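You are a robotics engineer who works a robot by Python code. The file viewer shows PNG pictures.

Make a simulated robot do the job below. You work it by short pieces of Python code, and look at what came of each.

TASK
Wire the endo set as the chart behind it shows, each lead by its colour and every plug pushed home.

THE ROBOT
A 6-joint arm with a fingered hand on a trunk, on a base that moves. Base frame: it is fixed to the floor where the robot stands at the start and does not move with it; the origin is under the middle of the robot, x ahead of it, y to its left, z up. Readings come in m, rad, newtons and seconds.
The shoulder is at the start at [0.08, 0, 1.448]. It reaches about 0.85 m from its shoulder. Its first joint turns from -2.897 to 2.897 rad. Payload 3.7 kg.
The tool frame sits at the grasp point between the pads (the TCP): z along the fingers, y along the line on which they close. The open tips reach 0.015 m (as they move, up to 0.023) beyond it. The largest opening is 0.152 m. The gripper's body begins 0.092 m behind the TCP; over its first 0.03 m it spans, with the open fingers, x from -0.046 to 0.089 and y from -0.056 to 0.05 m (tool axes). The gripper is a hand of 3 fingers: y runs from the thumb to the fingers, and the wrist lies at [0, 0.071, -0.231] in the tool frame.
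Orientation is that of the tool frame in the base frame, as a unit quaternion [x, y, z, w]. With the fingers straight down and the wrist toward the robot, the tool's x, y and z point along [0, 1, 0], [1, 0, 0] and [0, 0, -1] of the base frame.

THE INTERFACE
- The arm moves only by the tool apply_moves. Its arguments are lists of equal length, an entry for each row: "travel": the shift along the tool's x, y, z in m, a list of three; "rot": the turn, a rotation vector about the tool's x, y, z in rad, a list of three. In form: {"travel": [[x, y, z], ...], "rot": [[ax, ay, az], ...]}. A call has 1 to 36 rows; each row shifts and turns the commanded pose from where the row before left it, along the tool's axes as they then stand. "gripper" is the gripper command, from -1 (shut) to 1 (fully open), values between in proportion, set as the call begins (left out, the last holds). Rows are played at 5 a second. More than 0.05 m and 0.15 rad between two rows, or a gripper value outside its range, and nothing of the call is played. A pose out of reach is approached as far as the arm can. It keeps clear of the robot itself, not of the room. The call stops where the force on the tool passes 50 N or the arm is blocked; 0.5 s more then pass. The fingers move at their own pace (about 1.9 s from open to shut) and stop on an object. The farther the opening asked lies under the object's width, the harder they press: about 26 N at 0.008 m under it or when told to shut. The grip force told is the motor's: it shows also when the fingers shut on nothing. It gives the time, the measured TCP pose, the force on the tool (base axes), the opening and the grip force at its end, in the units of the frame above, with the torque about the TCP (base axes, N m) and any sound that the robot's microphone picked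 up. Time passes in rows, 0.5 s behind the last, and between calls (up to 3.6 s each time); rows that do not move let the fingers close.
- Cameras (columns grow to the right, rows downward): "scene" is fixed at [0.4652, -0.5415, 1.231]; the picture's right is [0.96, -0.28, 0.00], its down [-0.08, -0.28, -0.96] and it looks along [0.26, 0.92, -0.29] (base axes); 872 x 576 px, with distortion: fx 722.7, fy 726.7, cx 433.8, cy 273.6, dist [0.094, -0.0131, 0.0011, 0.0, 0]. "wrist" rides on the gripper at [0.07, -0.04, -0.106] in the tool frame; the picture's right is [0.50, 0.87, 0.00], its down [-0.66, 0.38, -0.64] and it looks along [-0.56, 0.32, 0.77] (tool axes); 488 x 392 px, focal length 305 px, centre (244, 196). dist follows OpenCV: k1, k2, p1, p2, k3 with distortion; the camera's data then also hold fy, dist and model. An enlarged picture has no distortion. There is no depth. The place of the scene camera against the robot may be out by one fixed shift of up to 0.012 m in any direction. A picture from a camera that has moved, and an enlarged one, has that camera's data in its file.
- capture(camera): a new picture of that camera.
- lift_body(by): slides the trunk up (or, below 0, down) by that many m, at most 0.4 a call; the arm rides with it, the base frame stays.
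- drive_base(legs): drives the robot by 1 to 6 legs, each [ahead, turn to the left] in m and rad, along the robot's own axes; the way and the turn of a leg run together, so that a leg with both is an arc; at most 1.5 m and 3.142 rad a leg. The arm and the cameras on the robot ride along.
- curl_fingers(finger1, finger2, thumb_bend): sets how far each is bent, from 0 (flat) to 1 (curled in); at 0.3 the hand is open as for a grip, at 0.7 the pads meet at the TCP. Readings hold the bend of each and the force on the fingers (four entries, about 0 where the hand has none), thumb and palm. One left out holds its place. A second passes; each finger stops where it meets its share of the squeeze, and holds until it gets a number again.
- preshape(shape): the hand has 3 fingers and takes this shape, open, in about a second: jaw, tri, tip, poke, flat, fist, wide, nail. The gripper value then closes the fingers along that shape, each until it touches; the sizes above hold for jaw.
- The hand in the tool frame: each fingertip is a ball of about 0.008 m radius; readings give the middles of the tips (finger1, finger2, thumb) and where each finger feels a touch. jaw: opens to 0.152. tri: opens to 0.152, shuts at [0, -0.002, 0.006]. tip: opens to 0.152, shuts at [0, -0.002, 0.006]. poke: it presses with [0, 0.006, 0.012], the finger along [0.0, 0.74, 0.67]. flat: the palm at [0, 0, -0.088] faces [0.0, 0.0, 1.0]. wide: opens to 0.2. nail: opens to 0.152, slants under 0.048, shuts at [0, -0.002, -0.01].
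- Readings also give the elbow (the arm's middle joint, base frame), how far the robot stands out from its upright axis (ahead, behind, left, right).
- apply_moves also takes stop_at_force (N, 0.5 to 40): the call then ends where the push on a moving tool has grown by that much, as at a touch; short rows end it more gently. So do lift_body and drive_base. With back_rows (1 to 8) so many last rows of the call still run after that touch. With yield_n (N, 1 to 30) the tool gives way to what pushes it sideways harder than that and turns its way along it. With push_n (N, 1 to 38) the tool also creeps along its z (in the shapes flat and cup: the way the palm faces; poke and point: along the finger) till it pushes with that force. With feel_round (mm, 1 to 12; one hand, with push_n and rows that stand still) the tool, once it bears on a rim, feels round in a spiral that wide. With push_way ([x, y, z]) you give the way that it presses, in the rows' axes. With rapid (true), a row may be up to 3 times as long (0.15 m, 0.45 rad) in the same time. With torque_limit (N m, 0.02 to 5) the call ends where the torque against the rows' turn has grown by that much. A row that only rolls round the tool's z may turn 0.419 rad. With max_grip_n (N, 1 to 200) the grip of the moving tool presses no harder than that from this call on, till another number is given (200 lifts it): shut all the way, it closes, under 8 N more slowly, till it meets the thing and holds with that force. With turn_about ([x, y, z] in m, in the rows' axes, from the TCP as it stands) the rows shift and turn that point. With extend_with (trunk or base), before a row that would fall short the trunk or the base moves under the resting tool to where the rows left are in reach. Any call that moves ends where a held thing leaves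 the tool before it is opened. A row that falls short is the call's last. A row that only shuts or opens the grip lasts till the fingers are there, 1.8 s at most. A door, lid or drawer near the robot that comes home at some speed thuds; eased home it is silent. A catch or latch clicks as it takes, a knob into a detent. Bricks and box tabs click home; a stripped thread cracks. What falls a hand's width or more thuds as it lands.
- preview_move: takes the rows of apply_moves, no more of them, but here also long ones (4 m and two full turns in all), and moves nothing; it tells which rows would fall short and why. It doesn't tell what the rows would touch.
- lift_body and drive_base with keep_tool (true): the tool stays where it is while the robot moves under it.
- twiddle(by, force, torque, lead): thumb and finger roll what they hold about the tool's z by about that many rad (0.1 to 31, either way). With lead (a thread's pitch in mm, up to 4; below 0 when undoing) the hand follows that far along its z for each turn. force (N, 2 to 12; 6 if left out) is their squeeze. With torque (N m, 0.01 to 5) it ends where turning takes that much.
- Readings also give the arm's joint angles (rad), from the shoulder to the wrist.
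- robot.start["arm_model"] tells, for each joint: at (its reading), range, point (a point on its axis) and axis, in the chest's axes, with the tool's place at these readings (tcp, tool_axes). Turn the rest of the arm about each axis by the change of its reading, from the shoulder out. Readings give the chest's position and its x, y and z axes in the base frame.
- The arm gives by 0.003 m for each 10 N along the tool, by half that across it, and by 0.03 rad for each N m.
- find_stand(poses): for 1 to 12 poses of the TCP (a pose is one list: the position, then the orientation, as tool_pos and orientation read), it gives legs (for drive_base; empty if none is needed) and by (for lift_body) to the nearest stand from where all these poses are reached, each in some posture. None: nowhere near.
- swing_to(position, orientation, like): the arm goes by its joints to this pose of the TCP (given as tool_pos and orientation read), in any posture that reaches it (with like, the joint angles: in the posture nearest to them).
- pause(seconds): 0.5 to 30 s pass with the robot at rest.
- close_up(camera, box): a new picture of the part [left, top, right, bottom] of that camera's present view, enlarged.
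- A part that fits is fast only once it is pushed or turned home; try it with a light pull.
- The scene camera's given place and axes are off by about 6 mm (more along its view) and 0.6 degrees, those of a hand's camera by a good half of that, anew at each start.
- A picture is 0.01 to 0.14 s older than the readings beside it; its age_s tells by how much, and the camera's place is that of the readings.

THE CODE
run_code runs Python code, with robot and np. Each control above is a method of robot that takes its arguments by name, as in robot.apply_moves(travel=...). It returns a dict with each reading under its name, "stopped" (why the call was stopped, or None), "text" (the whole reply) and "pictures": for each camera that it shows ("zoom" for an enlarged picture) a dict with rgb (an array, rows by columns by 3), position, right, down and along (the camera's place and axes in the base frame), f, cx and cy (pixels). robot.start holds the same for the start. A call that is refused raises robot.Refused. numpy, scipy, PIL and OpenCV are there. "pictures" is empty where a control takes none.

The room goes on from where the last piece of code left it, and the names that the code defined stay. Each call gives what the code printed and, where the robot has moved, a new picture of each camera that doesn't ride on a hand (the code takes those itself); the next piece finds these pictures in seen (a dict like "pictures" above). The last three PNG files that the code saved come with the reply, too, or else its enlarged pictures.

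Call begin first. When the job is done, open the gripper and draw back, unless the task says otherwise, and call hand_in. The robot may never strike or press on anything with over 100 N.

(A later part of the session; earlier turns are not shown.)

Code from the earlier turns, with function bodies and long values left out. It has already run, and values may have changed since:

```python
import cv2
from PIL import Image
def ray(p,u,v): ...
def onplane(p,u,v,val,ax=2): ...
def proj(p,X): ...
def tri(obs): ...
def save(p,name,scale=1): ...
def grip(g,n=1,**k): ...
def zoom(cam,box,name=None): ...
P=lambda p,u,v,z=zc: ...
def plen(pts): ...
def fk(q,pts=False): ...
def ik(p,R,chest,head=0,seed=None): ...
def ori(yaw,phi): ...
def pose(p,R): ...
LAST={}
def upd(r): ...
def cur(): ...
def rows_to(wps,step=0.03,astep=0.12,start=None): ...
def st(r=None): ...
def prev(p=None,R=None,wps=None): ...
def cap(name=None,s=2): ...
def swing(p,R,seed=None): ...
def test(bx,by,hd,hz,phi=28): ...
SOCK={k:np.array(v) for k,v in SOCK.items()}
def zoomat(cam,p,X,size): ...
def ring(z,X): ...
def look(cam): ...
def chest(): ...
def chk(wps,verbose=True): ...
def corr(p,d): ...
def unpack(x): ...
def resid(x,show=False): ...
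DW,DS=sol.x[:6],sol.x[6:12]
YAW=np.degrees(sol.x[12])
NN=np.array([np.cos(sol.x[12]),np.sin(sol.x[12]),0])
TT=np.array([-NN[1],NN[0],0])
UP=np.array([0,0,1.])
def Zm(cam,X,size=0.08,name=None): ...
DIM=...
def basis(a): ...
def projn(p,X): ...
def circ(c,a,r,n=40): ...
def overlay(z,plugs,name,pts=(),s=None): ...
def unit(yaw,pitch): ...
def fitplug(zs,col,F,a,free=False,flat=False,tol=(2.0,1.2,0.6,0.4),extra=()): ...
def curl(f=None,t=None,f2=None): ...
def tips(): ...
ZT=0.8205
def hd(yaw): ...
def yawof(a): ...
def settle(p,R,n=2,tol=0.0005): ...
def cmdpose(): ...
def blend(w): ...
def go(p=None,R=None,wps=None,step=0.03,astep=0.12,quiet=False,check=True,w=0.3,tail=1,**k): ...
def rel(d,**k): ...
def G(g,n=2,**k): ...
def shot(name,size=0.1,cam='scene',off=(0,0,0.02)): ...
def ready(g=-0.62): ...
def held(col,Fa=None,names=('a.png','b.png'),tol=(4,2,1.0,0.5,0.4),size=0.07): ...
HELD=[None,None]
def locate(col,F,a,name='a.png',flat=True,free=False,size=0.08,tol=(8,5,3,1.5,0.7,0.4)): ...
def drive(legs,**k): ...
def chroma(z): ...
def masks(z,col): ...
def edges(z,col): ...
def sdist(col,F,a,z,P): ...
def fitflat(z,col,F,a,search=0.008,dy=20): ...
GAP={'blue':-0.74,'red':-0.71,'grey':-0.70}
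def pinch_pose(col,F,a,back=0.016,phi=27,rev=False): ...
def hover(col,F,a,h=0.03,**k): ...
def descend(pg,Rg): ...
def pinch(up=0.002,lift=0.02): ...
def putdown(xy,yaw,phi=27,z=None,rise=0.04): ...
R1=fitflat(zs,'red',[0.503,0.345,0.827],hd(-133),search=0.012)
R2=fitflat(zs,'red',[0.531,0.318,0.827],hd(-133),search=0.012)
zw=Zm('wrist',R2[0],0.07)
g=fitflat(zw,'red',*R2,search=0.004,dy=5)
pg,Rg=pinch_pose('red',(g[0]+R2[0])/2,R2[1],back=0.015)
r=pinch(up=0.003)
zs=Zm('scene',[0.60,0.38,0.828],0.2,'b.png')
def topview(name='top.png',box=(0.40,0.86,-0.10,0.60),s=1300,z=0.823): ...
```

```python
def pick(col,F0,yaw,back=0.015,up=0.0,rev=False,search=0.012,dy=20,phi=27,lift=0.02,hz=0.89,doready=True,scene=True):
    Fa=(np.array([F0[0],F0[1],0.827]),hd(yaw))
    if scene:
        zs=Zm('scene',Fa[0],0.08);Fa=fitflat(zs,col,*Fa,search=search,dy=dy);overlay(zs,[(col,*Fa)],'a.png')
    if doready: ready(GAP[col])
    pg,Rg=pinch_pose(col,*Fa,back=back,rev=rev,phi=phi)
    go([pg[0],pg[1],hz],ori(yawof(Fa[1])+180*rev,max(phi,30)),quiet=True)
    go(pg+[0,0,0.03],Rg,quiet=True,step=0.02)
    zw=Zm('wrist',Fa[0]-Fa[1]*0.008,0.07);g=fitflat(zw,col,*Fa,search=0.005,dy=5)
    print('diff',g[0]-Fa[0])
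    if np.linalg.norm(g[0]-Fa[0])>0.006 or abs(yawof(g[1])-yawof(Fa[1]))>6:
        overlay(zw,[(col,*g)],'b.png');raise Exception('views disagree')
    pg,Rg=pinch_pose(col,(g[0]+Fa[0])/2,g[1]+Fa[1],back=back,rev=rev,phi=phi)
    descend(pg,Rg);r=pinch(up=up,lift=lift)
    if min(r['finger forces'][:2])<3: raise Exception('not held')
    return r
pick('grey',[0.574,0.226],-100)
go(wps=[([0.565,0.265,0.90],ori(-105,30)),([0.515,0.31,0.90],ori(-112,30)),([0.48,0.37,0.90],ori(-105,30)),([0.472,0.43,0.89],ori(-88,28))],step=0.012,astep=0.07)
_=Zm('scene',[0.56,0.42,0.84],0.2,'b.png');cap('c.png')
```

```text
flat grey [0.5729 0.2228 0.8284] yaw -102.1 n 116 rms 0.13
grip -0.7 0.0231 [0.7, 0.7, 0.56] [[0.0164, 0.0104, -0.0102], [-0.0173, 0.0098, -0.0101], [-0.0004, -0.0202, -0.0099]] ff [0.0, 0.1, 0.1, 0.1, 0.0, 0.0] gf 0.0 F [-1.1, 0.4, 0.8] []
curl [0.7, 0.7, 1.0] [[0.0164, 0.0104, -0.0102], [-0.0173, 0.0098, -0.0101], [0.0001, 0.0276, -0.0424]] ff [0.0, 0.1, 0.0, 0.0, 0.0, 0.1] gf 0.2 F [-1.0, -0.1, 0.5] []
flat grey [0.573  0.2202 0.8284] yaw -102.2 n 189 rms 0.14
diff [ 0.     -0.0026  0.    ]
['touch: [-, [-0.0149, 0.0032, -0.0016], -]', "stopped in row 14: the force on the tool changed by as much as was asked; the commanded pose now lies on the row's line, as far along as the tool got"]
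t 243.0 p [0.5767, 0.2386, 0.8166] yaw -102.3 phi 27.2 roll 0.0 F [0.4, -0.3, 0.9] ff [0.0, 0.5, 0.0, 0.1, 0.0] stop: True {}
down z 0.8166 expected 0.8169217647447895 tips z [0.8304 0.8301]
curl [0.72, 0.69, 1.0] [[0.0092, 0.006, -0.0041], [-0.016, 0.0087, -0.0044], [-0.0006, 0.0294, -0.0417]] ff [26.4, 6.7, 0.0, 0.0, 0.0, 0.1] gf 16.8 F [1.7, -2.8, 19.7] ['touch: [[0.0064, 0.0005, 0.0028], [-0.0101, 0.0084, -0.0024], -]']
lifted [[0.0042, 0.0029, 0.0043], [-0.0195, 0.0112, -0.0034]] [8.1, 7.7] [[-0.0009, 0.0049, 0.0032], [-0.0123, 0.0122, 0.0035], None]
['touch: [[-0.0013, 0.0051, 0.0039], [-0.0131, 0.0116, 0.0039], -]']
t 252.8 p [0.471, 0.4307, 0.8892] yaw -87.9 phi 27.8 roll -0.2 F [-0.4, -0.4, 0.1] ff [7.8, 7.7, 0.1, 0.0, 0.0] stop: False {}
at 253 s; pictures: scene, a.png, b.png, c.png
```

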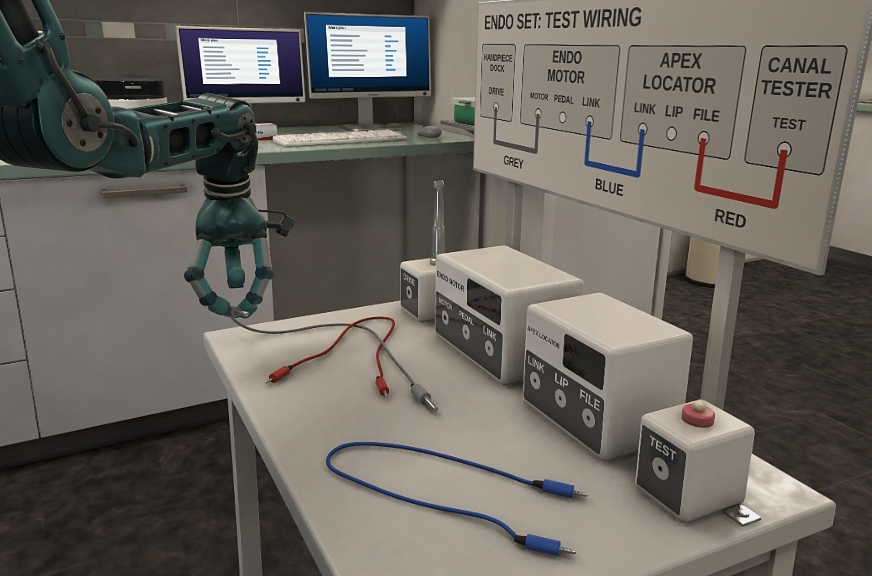

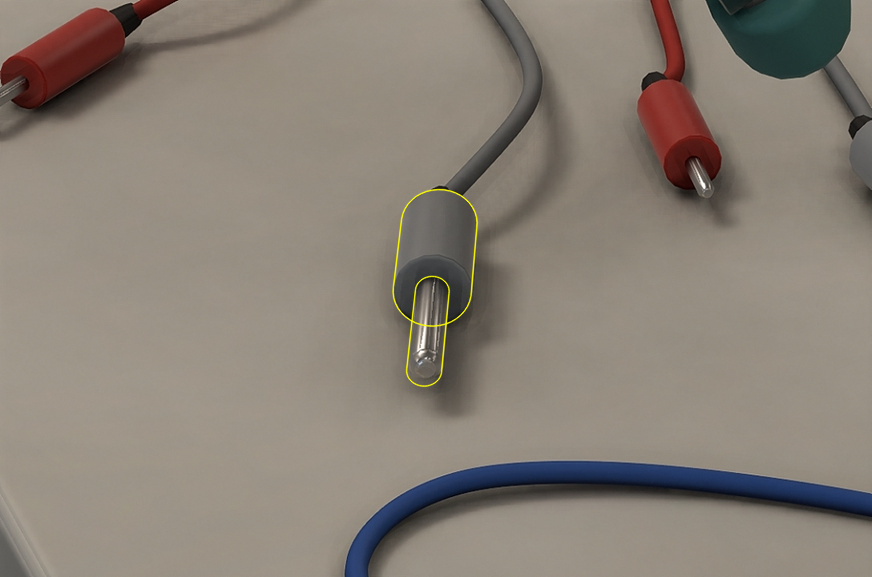

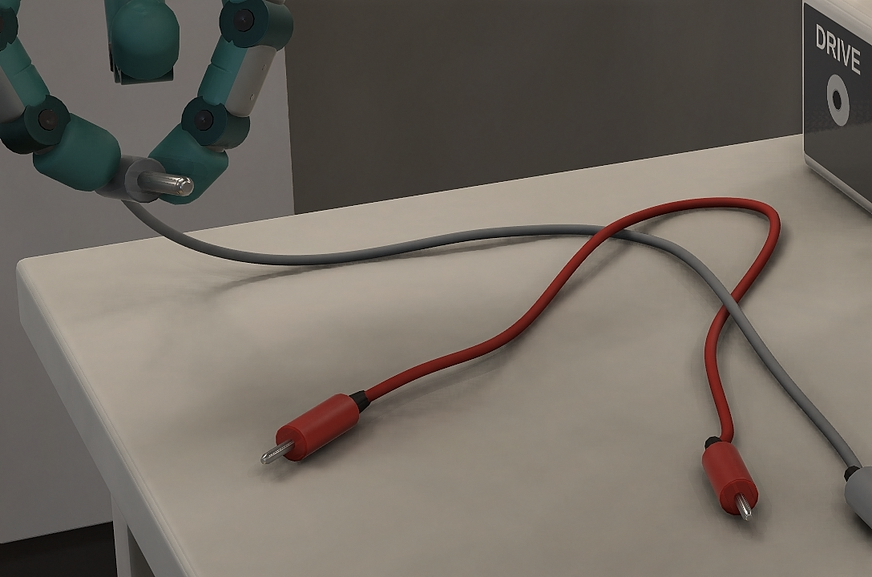

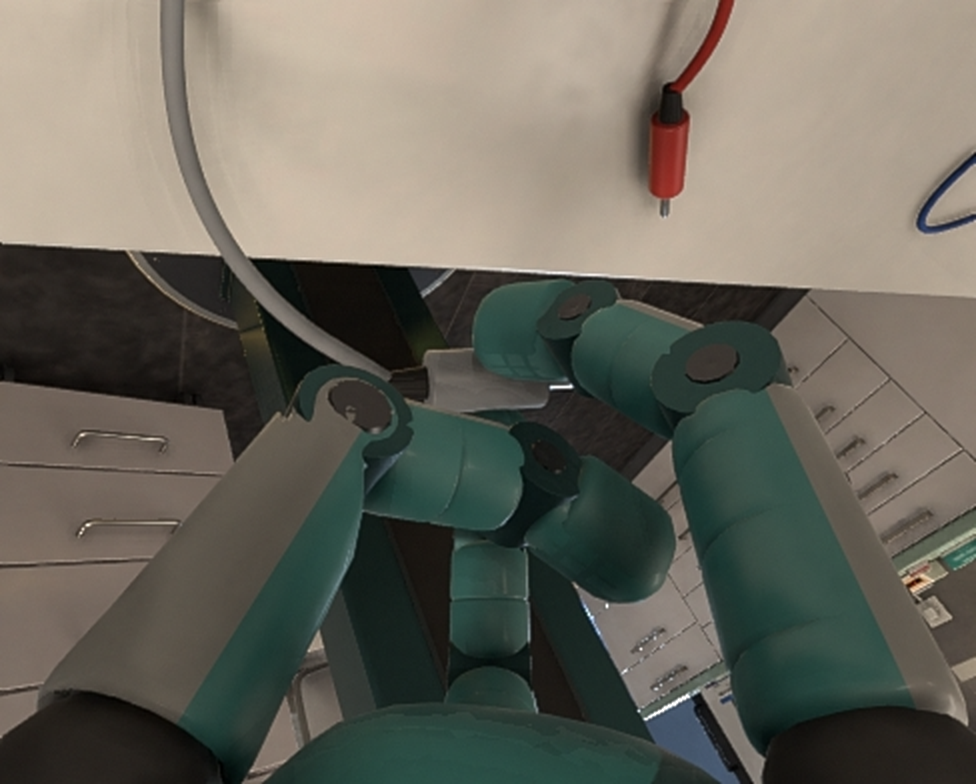

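```python
putdown([0.478,0.458],-105,z=0.87)
go([0.50,0.40,0.92],ori(-90,33),quiet=True)
ready(GAP['grey'])
go([0.56,0.05,0.93],ori(-60,35),quiet=True)
go([0.74,0.05,0.93],ori(-60,35),quiet=True)
topview();_=Zm('scene',[0.56,0.42,0.84],0.22,'b.png')
```

```text
['touch: [[-0.001, 0.0046, 0.0062], [-0.0129, 0.012, 0.0042], -]', "stopped in row 7: the force on the tool changed by as much as was asked; the commanded pose now lies on the row's line, as far along as the tool got"]
t 257.8 p [0.4792, 0.4572, 0.8338] yaw -105.3 phi 27.1 roll -0.1 F [-0.5, 0.6, -0.8] ff [8.3, 8.0, 0.0, 0.0, 0.0] stop: True {}
curl [0.61, 0.6, 1.0] [[0.0213, 0.0129, 0.0067], [-0.0243, 0.0139, 0.0057], [0.0001, 0.0302, -0.0399]] ff [0.1, 10.5, 0.0, 0.0, 0.0, 0.0] gf 5.8 F [-3.6, 0.3, 10.3] ['touch: [-, [-0.0209, 0.0126, 0.0111], -]']
grip -0.7 0.0221 [0.72, 0.72, 0.56] [[0.0135, 0.0078, -0.012], [-0.0151, 0.0078, -0.0118], [0.0005, -0.0183, -0.0112]] ff [0.1, 0.0, 0.0, 0.0, 0.0, 0.0] gf 0.1 F [-0.5, 0.4, -0.3] []
curl [0.7, 0.7, 1.0] [[0.0174, 0.0099, -0.0102], [-0.0173, 0.0095, -0.0106], [-0.0003, 0.0301, -0.041]] ff [0.0, 0.0, 0.1, 0.0, 0.0, 0.0] gf 0.0 F [-0.6, 0.1, -0.2] []
at 274 s; pictures: scene, top.png, b.png
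```

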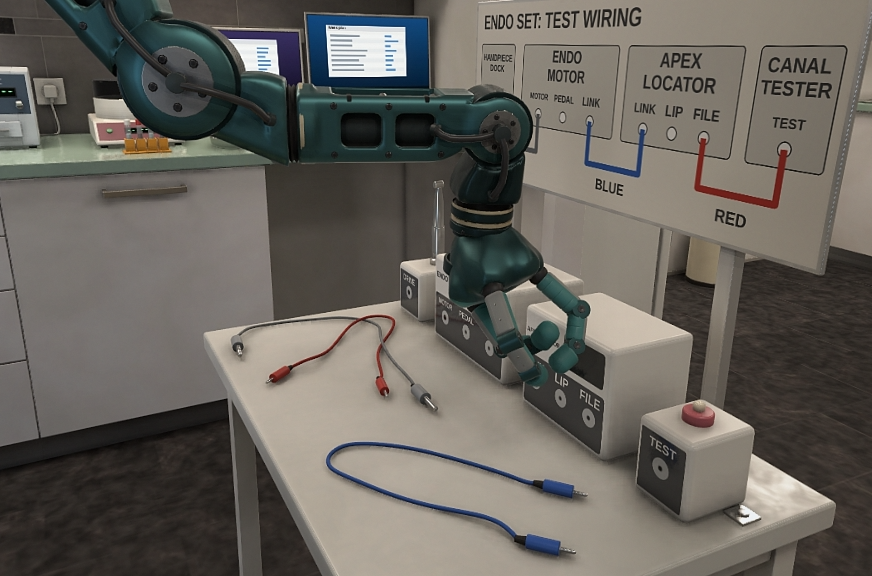

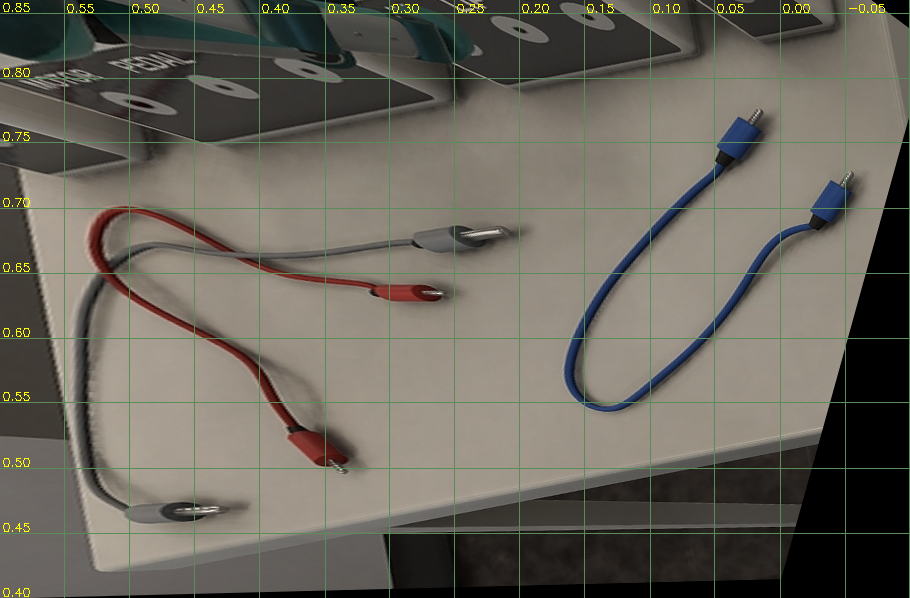

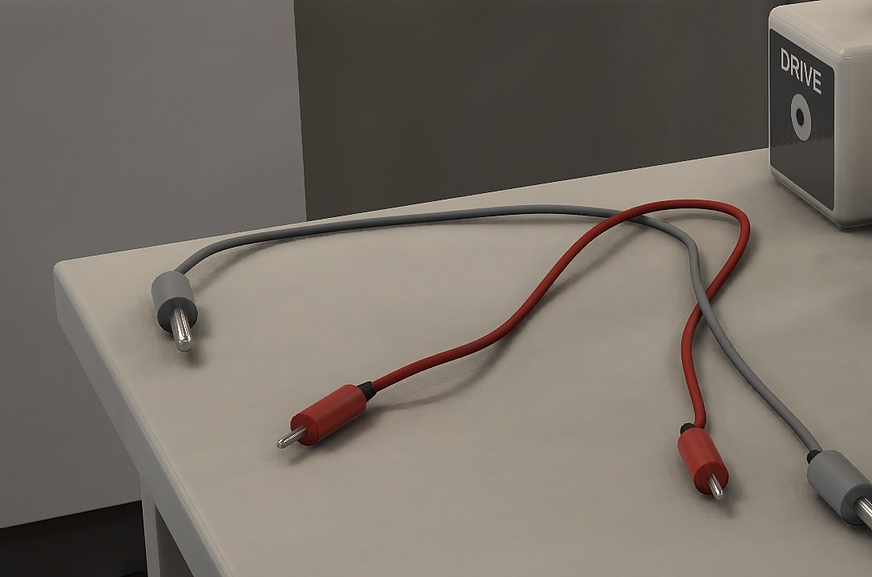

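```python
go([0.68,0.18,0.91],ori(-75,33),quiet=True)
pick('grey',[0.676,0.23],-80,up=0.0012,doready=False)
go(wps=[([0.67,0.265,0.895],ori(-85,30)),([0.61,0.265,0.895],ori(-100,30)),([0.555,0.275,0.88],ori(-112,28))],step=0.012,astep=0.07)
_=Zm('scene',[0.60,0.40,0.84],0.2,'b.png')
putdown([0.552,0.268],-112)
go([0.58,0.15,0.92],ori(-80,35),quiet=True)
go([0.74,0.05,0.93],ori(-60,35),quiet=True)
topview();_=Zm('scene',[0.60,0.40,0.84],0.2,'b.png')
```

```text
flat grey [0.6755 0.2308 0.8284] yaw -81.0 n 133 rms 0.12
flat grey [0.6753 0.2266 0.8284] yaw -81.6 n 188 rms 0.15
diff [-0.0002 -0.0042  0.    ]
t 282.1 p [0.6719, 0.2451, 0.818] yaw -81.2 phi 26.9 roll 0.0 F [0.3, -0.5, 0.5] ff [0.0, 0.0, 0.1, 0.0, 0.0] stop: True {}
down z 0.818 expected 0.8169217647447895 tips z [0.8316 0.8317]
curl [0.7, 0.69, 1.0] [[0.0108, 0.0055, -0.0011], [-0.0143, 0.0082, -0.0003], [-0.0002, 0.0285, -0.0415]] ff [19.3, 18.2, 0.0, 0.0, 0.0, 0.0] gf 18.6 F [-4.8, 1.5, 23.8] ['touch: [[0.0083, 0.0025, 0.0046], [-0.0102, 0.0057, 0.0028], -]']
lifted [[0.0103, 0.0056, 0.0062], [-0.0133, 0.0082, 0.0055]] [6.2, 6.0] [[0.0045, 0.0052, 0.0067], [-0.0085, 0.0074, 0.0068], None]
['touch: [[0.0048, 0.0063, 0.0083], [-0.0086, 0.0064, 0.007], -]']
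t 289.9 p [0.5544, 0.2753, 0.8795] yaw -112.1 phi 28.1 roll 0.2 F [-0.1, -0.3, -0.4] ff [6.0, 6.0, 0.1, 0.0, 0.0] stop: False {}
['touch: [[0.0054, 0.0064, 0.0071], [-0.0088, 0.0074, 0.0079], -]', "stopped in row 6: the force on the tool changed by as much as was asked; the commanded pose now lies on the row's line, as far along as the tool got"]
t 294.1 p [0.5522, 0.2671, 0.835] yaw -112.1 phi 26.9 roll -0.1 F [1.3, -1.6, 1.3] ff [6.3, 6.1, 0.0, 0.0, 0.0] stop: True {}
curl [0.61, 0.61, 1.0] [[0.0235, 0.012, 0.0062], [-0.0222, 0.0132, 0.0061], [-0.0002, 0.0295, -0.0408]] ff [0.1, 0.0, 0.1, 0.1, 0.0, 0.0] gf 0.0 F [0.8, 0.6, -0.5] []
at 301 s; pictures: scene, a.png, top.png, b.png
```

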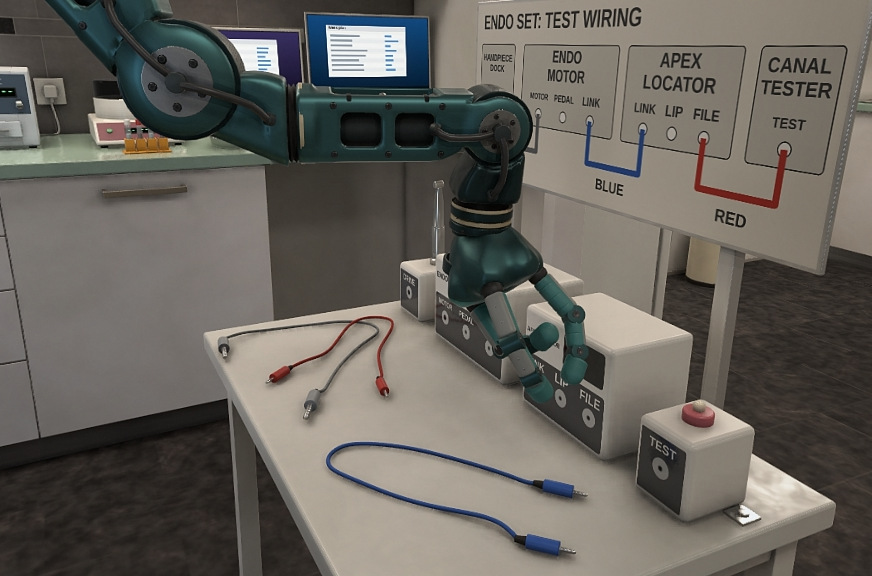

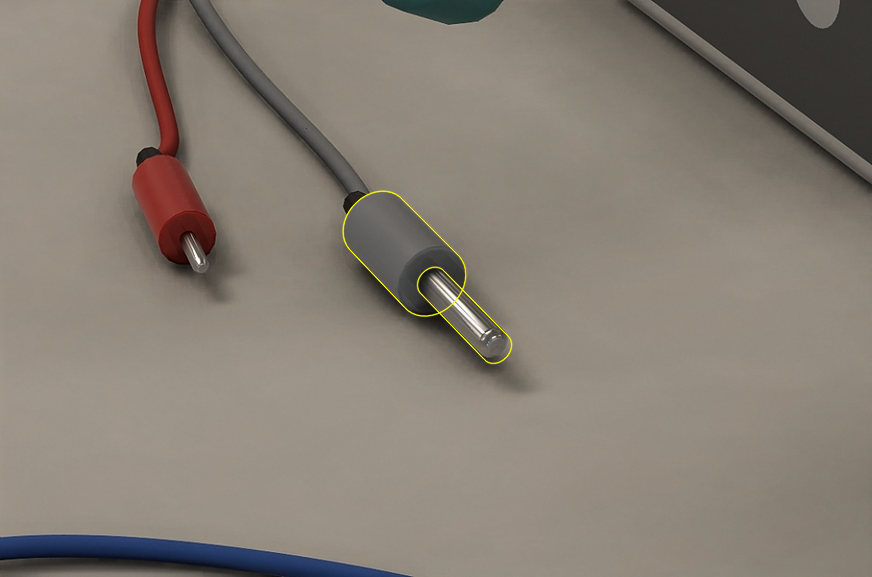

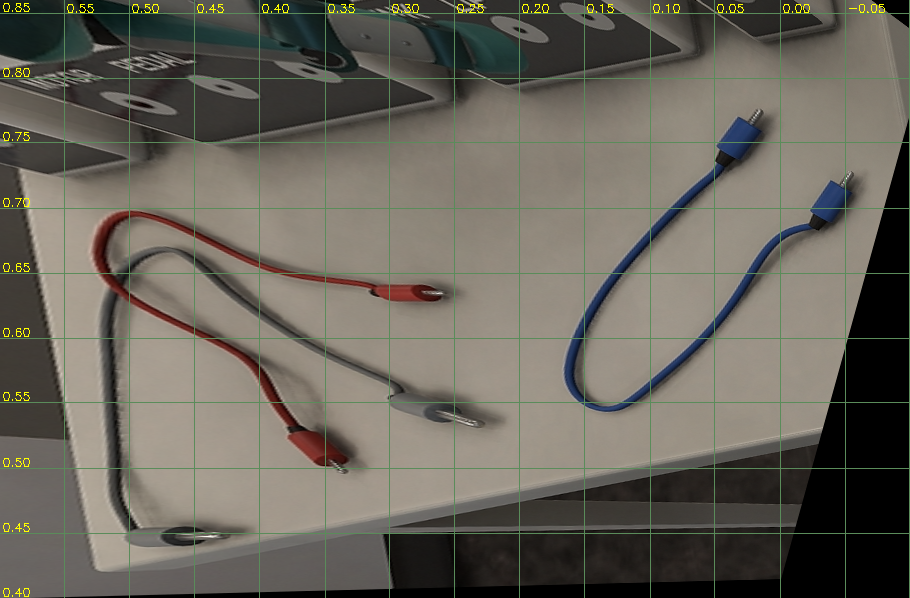

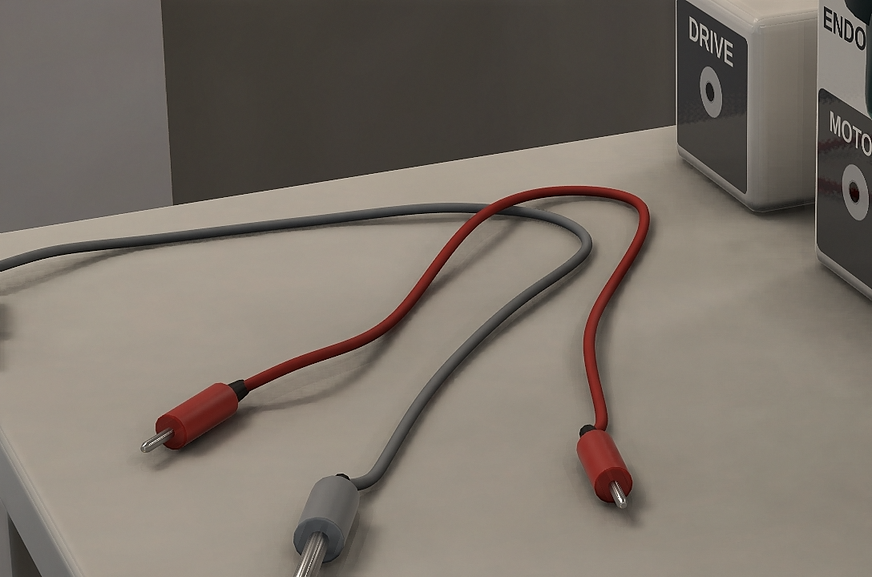

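```python
zs=Zm('scene',[0.45,0.45,0.828],0.08);G1=fitflat(zs,'grey',[0.448,0.445,0.828],hd(-90),search=0.015);overlay(zs,[('grey',*G1)],'a.png')
curl(0.59)
R=ori(yawof(G1[1]),27);c=G1[0]-G1[1]*0.014;c[2]=ZT+0.0108+0.0015
pg=c-R@np.array([0,0.0145,0.006])
go([0.60,0.2,0.92],ori(-80,35),quiet=True);go([pg[0],pg[1],0.90],ori(yawof(G1[1]),30),quiet=True);go(pg+[0,0,0.025],R,step=0.015)
Zm('scene',G1[0],0.08,'b.png');_=Zm('wrist',G1[0],0.1,'c.png');print(tips())
```

```text
flat grey [0.4479 0.4452 0.8284] yaw -88.2 n 95 rms 0.16
curl [0.59, 0.59, 1.0] [[0.0248, 0.015, 0.0062], [-0.0248, 0.0143, 0.0059], [0.0002, 0.029, -0.0399]] ff [0.1, 0.0, 0.0, 0.1, 0.0, 0.0] gf 0.0 F [-0.2, 0.4, -0.9] []
t 307.4 p [0.4467, 0.476, 0.8556] yaw -88.4 phi 27.1 roll 0.2 F [1.1, 0.1, -1.1] ff [0.0, 0.0, 0.0, 0.0, 0.1] stop: False {}
[[0.4729 0.4606 0.8571]
 [0.4223 0.4599 0.8568]
 [0.4469 0.4683 0.9043]]
at 307 s; pictures: scene, a.png, b.png, c.png
```

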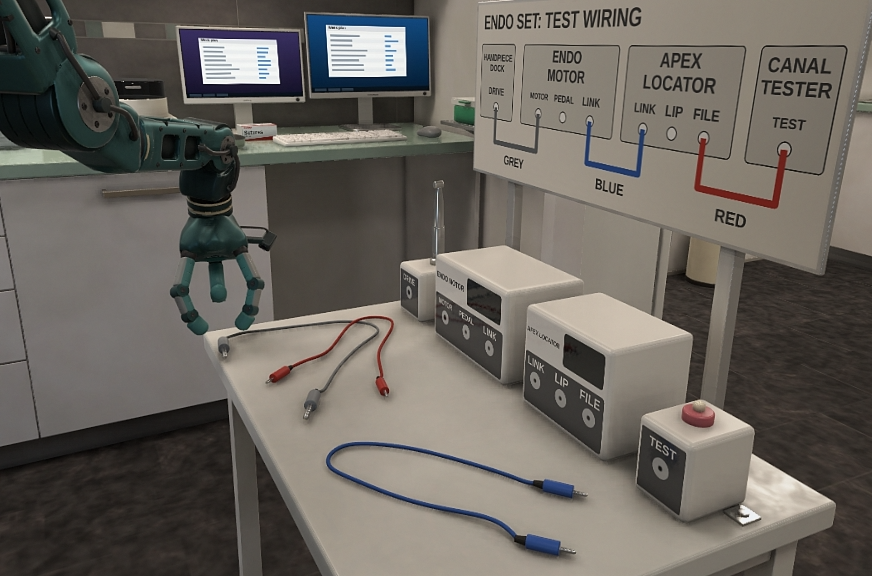

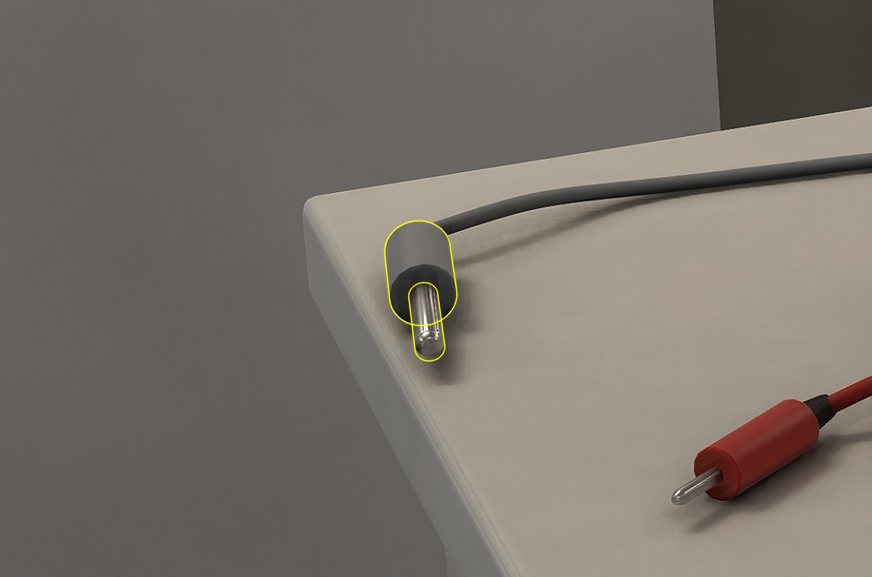

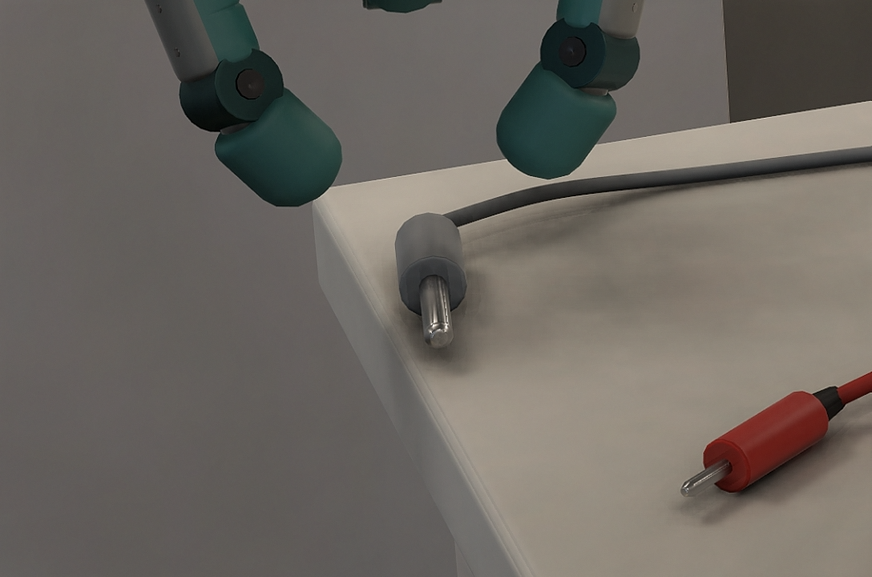

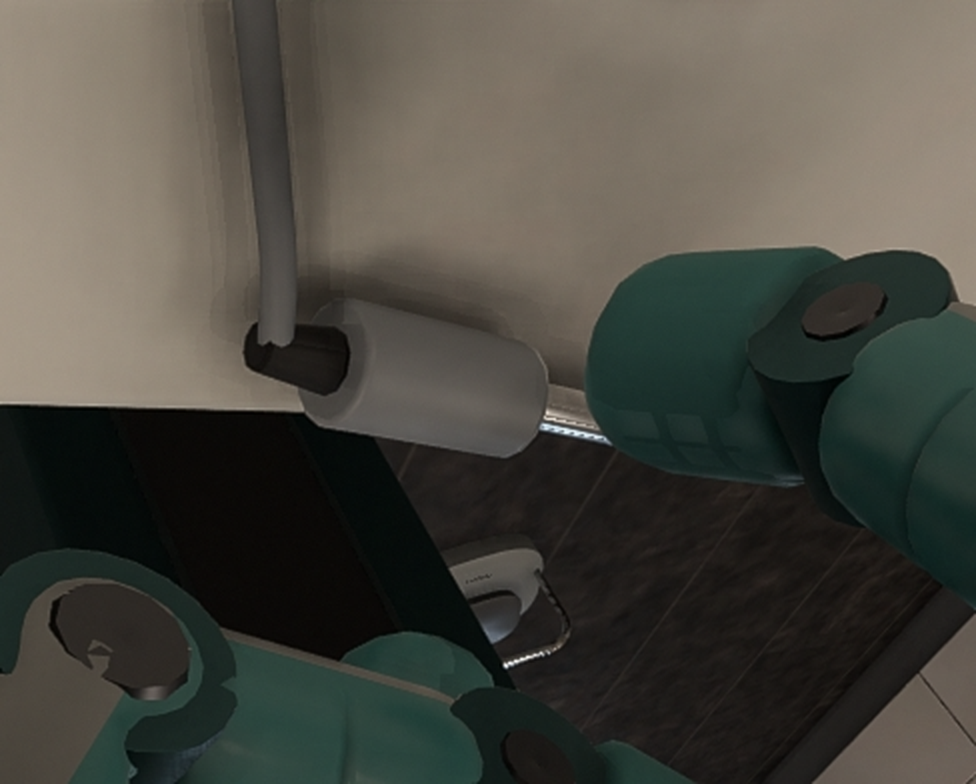

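```python
go(pg+[0,0.001,0.001],R,step=0.003,stop_at_force=3)
p,_=cmdpose()
go(p+[0.055,-0.005,0],ori(-82,27),step=0.004,stop_at_force=5)
rel([-0.008,0,0],step=0.004,quiet=True)
rel([0,0,0.05],step=0.01,quiet=True)
go([0.58,0.25,0.92],ori(-80,35),quiet=True)
go([0.74,0.08,0.93],ori(-40,35),quiet=True)
topview()
```

```text
t 309.5 p [0.4479, 0.4754, 0.8324] yaw -88.3 phi 27.0 roll 0.3 F [-0.5, 0.0, 0.1] ff [0.0, 0.0, 0.1, 0.0, 0.0] stop: False {}
t 312.7 p [0.503, 0.4728, 0.8322] yaw -82.1 phi 27.0 roll 0.1 F [0.7, 0.0, 0.1] ff [0.0, 0.1, 0.0, 0.0, 0.0] stop: False {}
at 320 s; pictures: scene, top.png
```

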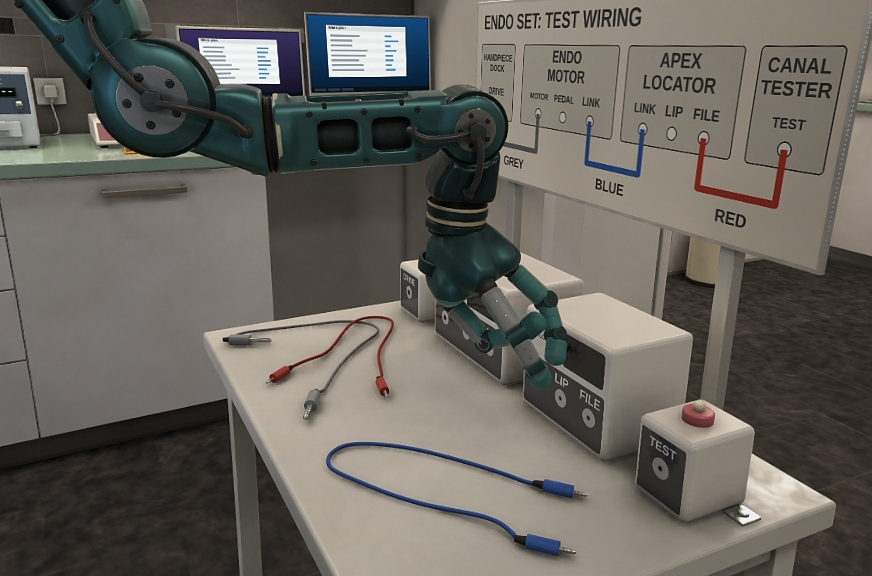

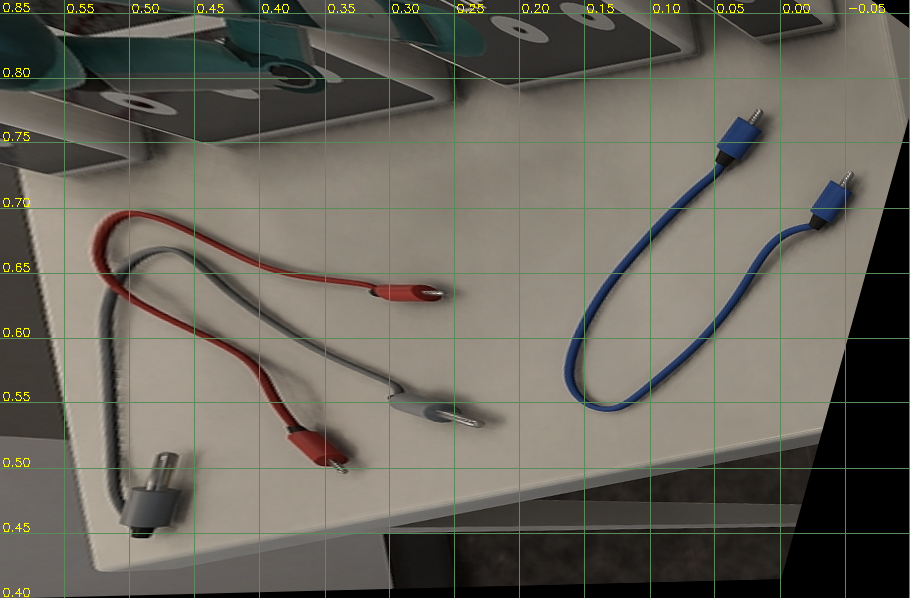

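```python
go([0.61,0.06,0.92],ori(-37,33),quiet=True)
drive([[0.10,0]])
go([0.68,0.12,0.92],ori(-37,35),quiet=True)
r=pick('blue',[0.762,0.021],-37,back=0.0165,up=0.0008,lift=0.03)
p,R=cur();Zm('scene',p+R@[0,0.02,0.01],0.07,'b.png');_=Zm('wrist',p+R@[0,0.01,0.005],0.07,'c.png')
```

```text
t 323.1 p [0.7071, 0.0798, 0.9201] yaw -37.0 phi 33.1 roll 0.2 F [-0.6, 0.8, -0.3] ff [0.0, 0.0, 0.0, 0.0, 0.0] stop: None {}
[0.2595, 0.1722, 1.4739] [0.2611, 0.1708, 0.198]
flat blue [0.7615 0.0187 0.8268] yaw -36.7 n 236 rms 0.13
grip -0.74 0.0199 [0.71, 0.71, 0.57] [[0.0158, 0.0091, -0.01], [-0.0147, 0.0087, -0.0105], [0.0006, -0.0179, -0.0103]] ff [0.0, 0.0, 0.1, 0.0, 0.0, 0.0] gf 0.1 F [-0.4, -0.1, -0.3] []
curl [0.71, 0.71, 1.0] [[0.0158, 0.0091, -0.01], [-0.0147, 0.0087, -0.0105], [-0.0015, 0.0287, -0.0429]] ff [0.1, 0.0, 0.1, 0.0, 0.0, 0.0] gf 0.1 F [-1.0, -0.2, 0.2] []
flat blue [0.7615 0.0168 0.8268] yaw -37.1 n 176 rms 0.16
diff [-0.0001 -0.0019  0.    ]
['touch: [[0.0131, 0.003, -0.0022], [-0.0135, 0.0023, -0.0033], -]', "stopped in row 13: the force on the tool changed by as much as was asked; the commanded pose now lies on the row's line, as far along as the tool got"]
t 337.5 p [0.7477, 0.0273, 0.8171] yaw -36.8 phi 27.0 roll 0.2 F [-0.3, 0.0, 0.5] ff [0.4, 0.5, 0.0, 0.1, 0.1] stop: True {}
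down z 0.8171 expected 0.8173411432043641 tips z [0.8302 0.8304]
curl [0.71, 0.71, 1.0] [[0.011, 0.0061, -0.0021], [-0.0109, 0.0065, -0.0017], [-0.0001, 0.0289, -0.0425]] ff [19.0, 19.5, 0.0, 0.0, 0.0, 0.1] gf 19.1 F [-5.8, 3.6, 19.0] ['touch: [[0.0075, 0.0041, 0.0057], [-0.0076, 0.0033, 0.0056], -]']
lifted [[0.0109, 0.0066, 0.0008], [-0.0091, 0.0058, 0.0013]] [7.4, 7.3] [[0.0058, 0.0053, 0.0038], [-0.0048, 0.0051, 0.0047], None]
at 342 s; pictures: scene, a.png, b.png, c.png
```

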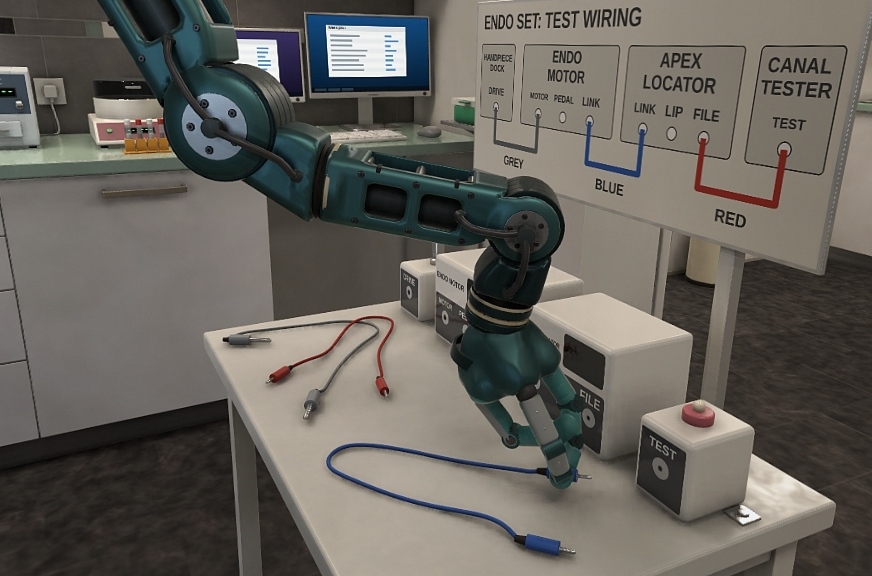

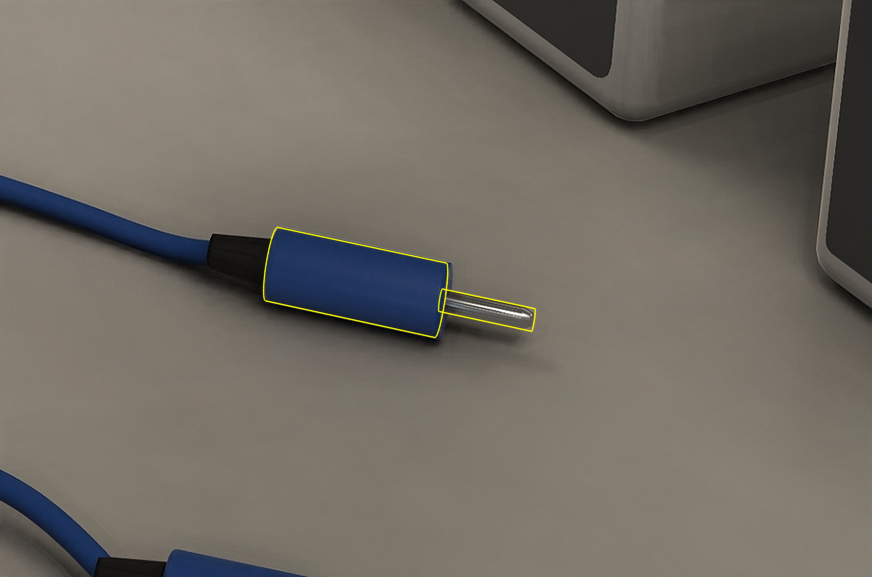

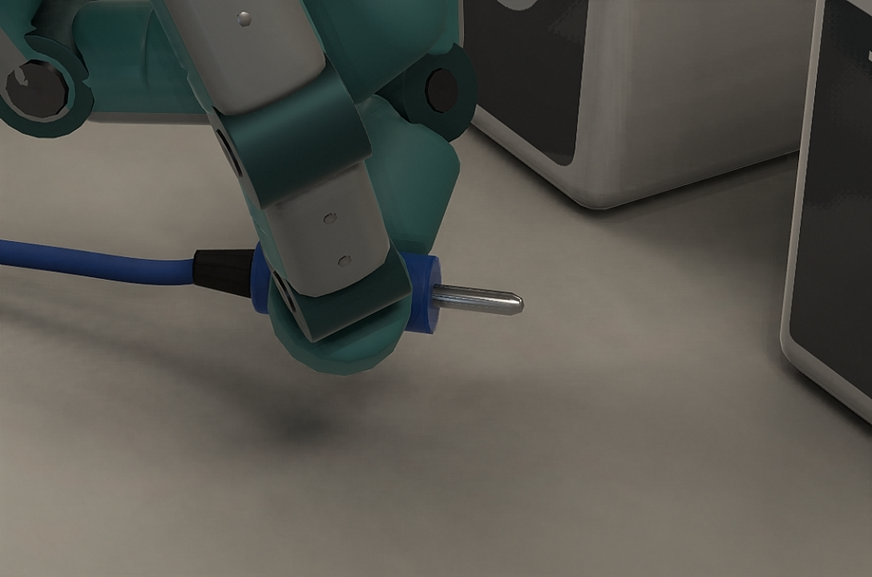

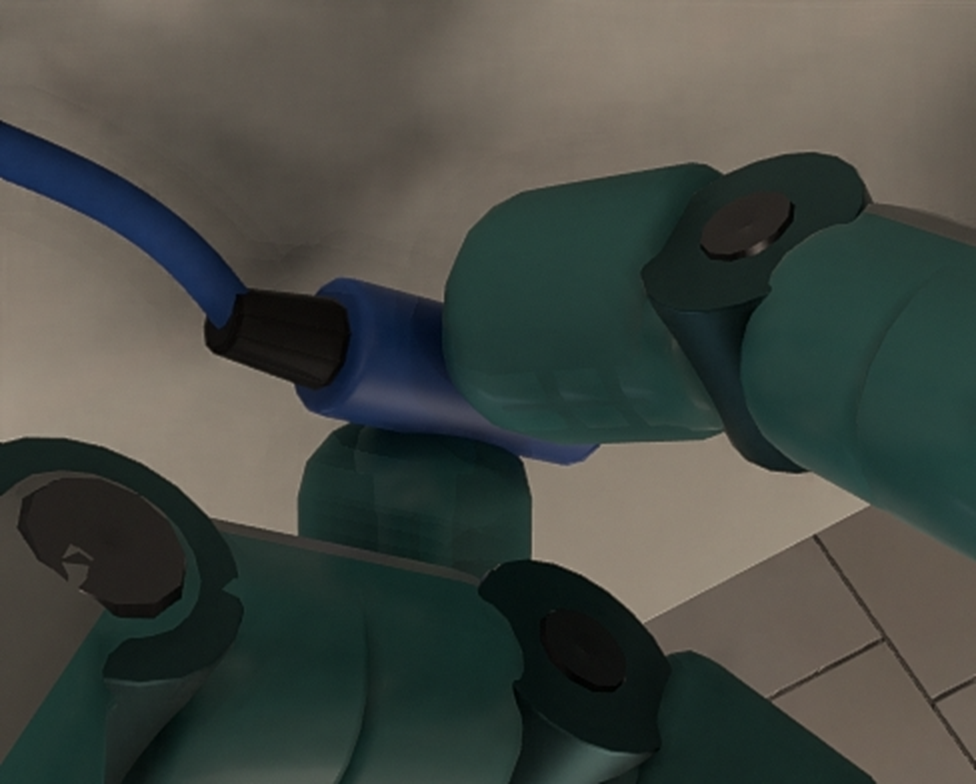

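```python
HELD[:]=[np.array([0.0005,0.0055,0.004])+0.0165*np.array([0,np.cos(0.33),np.sin(0.33)]),np.array([0,np.cos(0.33),np.sin(0.33)])]
def Rfor(a_tool,yaw=None):
    R=ori(YAW if yaw is None else yaw,25);n=hd(YAW if yaw is None else yaw)
    # pitch about tool x, then yaw about vertical, so that the plug lies along n with tool x level
    phi=np.degrees(np.arctan2(a_tool[2],a_tool[1]));R=ori(0,phi);a=R@a_tool
    return ori((YAW if yaw is None else yaw)-yawof(a),phi)
def at(sock,col,gap,off=(0,0)):
    R=Rfor(HELD[1]);F=SOCK[sock]-NN*(gap+DIM[col]['pl'])+TT*off[0]+UP*off[1]
    return F-R@HELD[0],R
pt,Rt=at('LINKm','blue',0.03)
go(wps=[([0.725,0.06,0.88],ori(-25,27)),([0.71,0.17,0.88],ori(0,25)),(pt+[0,0,0.01],Rt),(pt,Rt)],step=0.012,astep=0.07)
def pics(sock=None,size=0.06):
    p,R=cur();F=p+R@HELD[0];a=R@HELD[1]
    zs=Zm('scene',F+a*0.005,size);zw=Zm('wrist',F-a*0.002,size+0.015);return zs,zw,F,a
zs,zw,F,a=pics();save(zs,'a.png');save(zw,'b.png',2);cap('c.png')
```

```text
['touch: [[0.0049, 0.0065, 0.0048], [-0.0045, 0.0055, 0.0056], -]']
t 347.7 p [0.7093, 0.2689, 0.8635] yaw 11.2 phi 18.7 roll 0.3 F [-0.4, -0.2, -0.2] ff [7.5, 7.5, 0.0, 0.0, 0.0] stop: False {}
at 348 s; pictures: scene, a.png, b.png, c.png
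```

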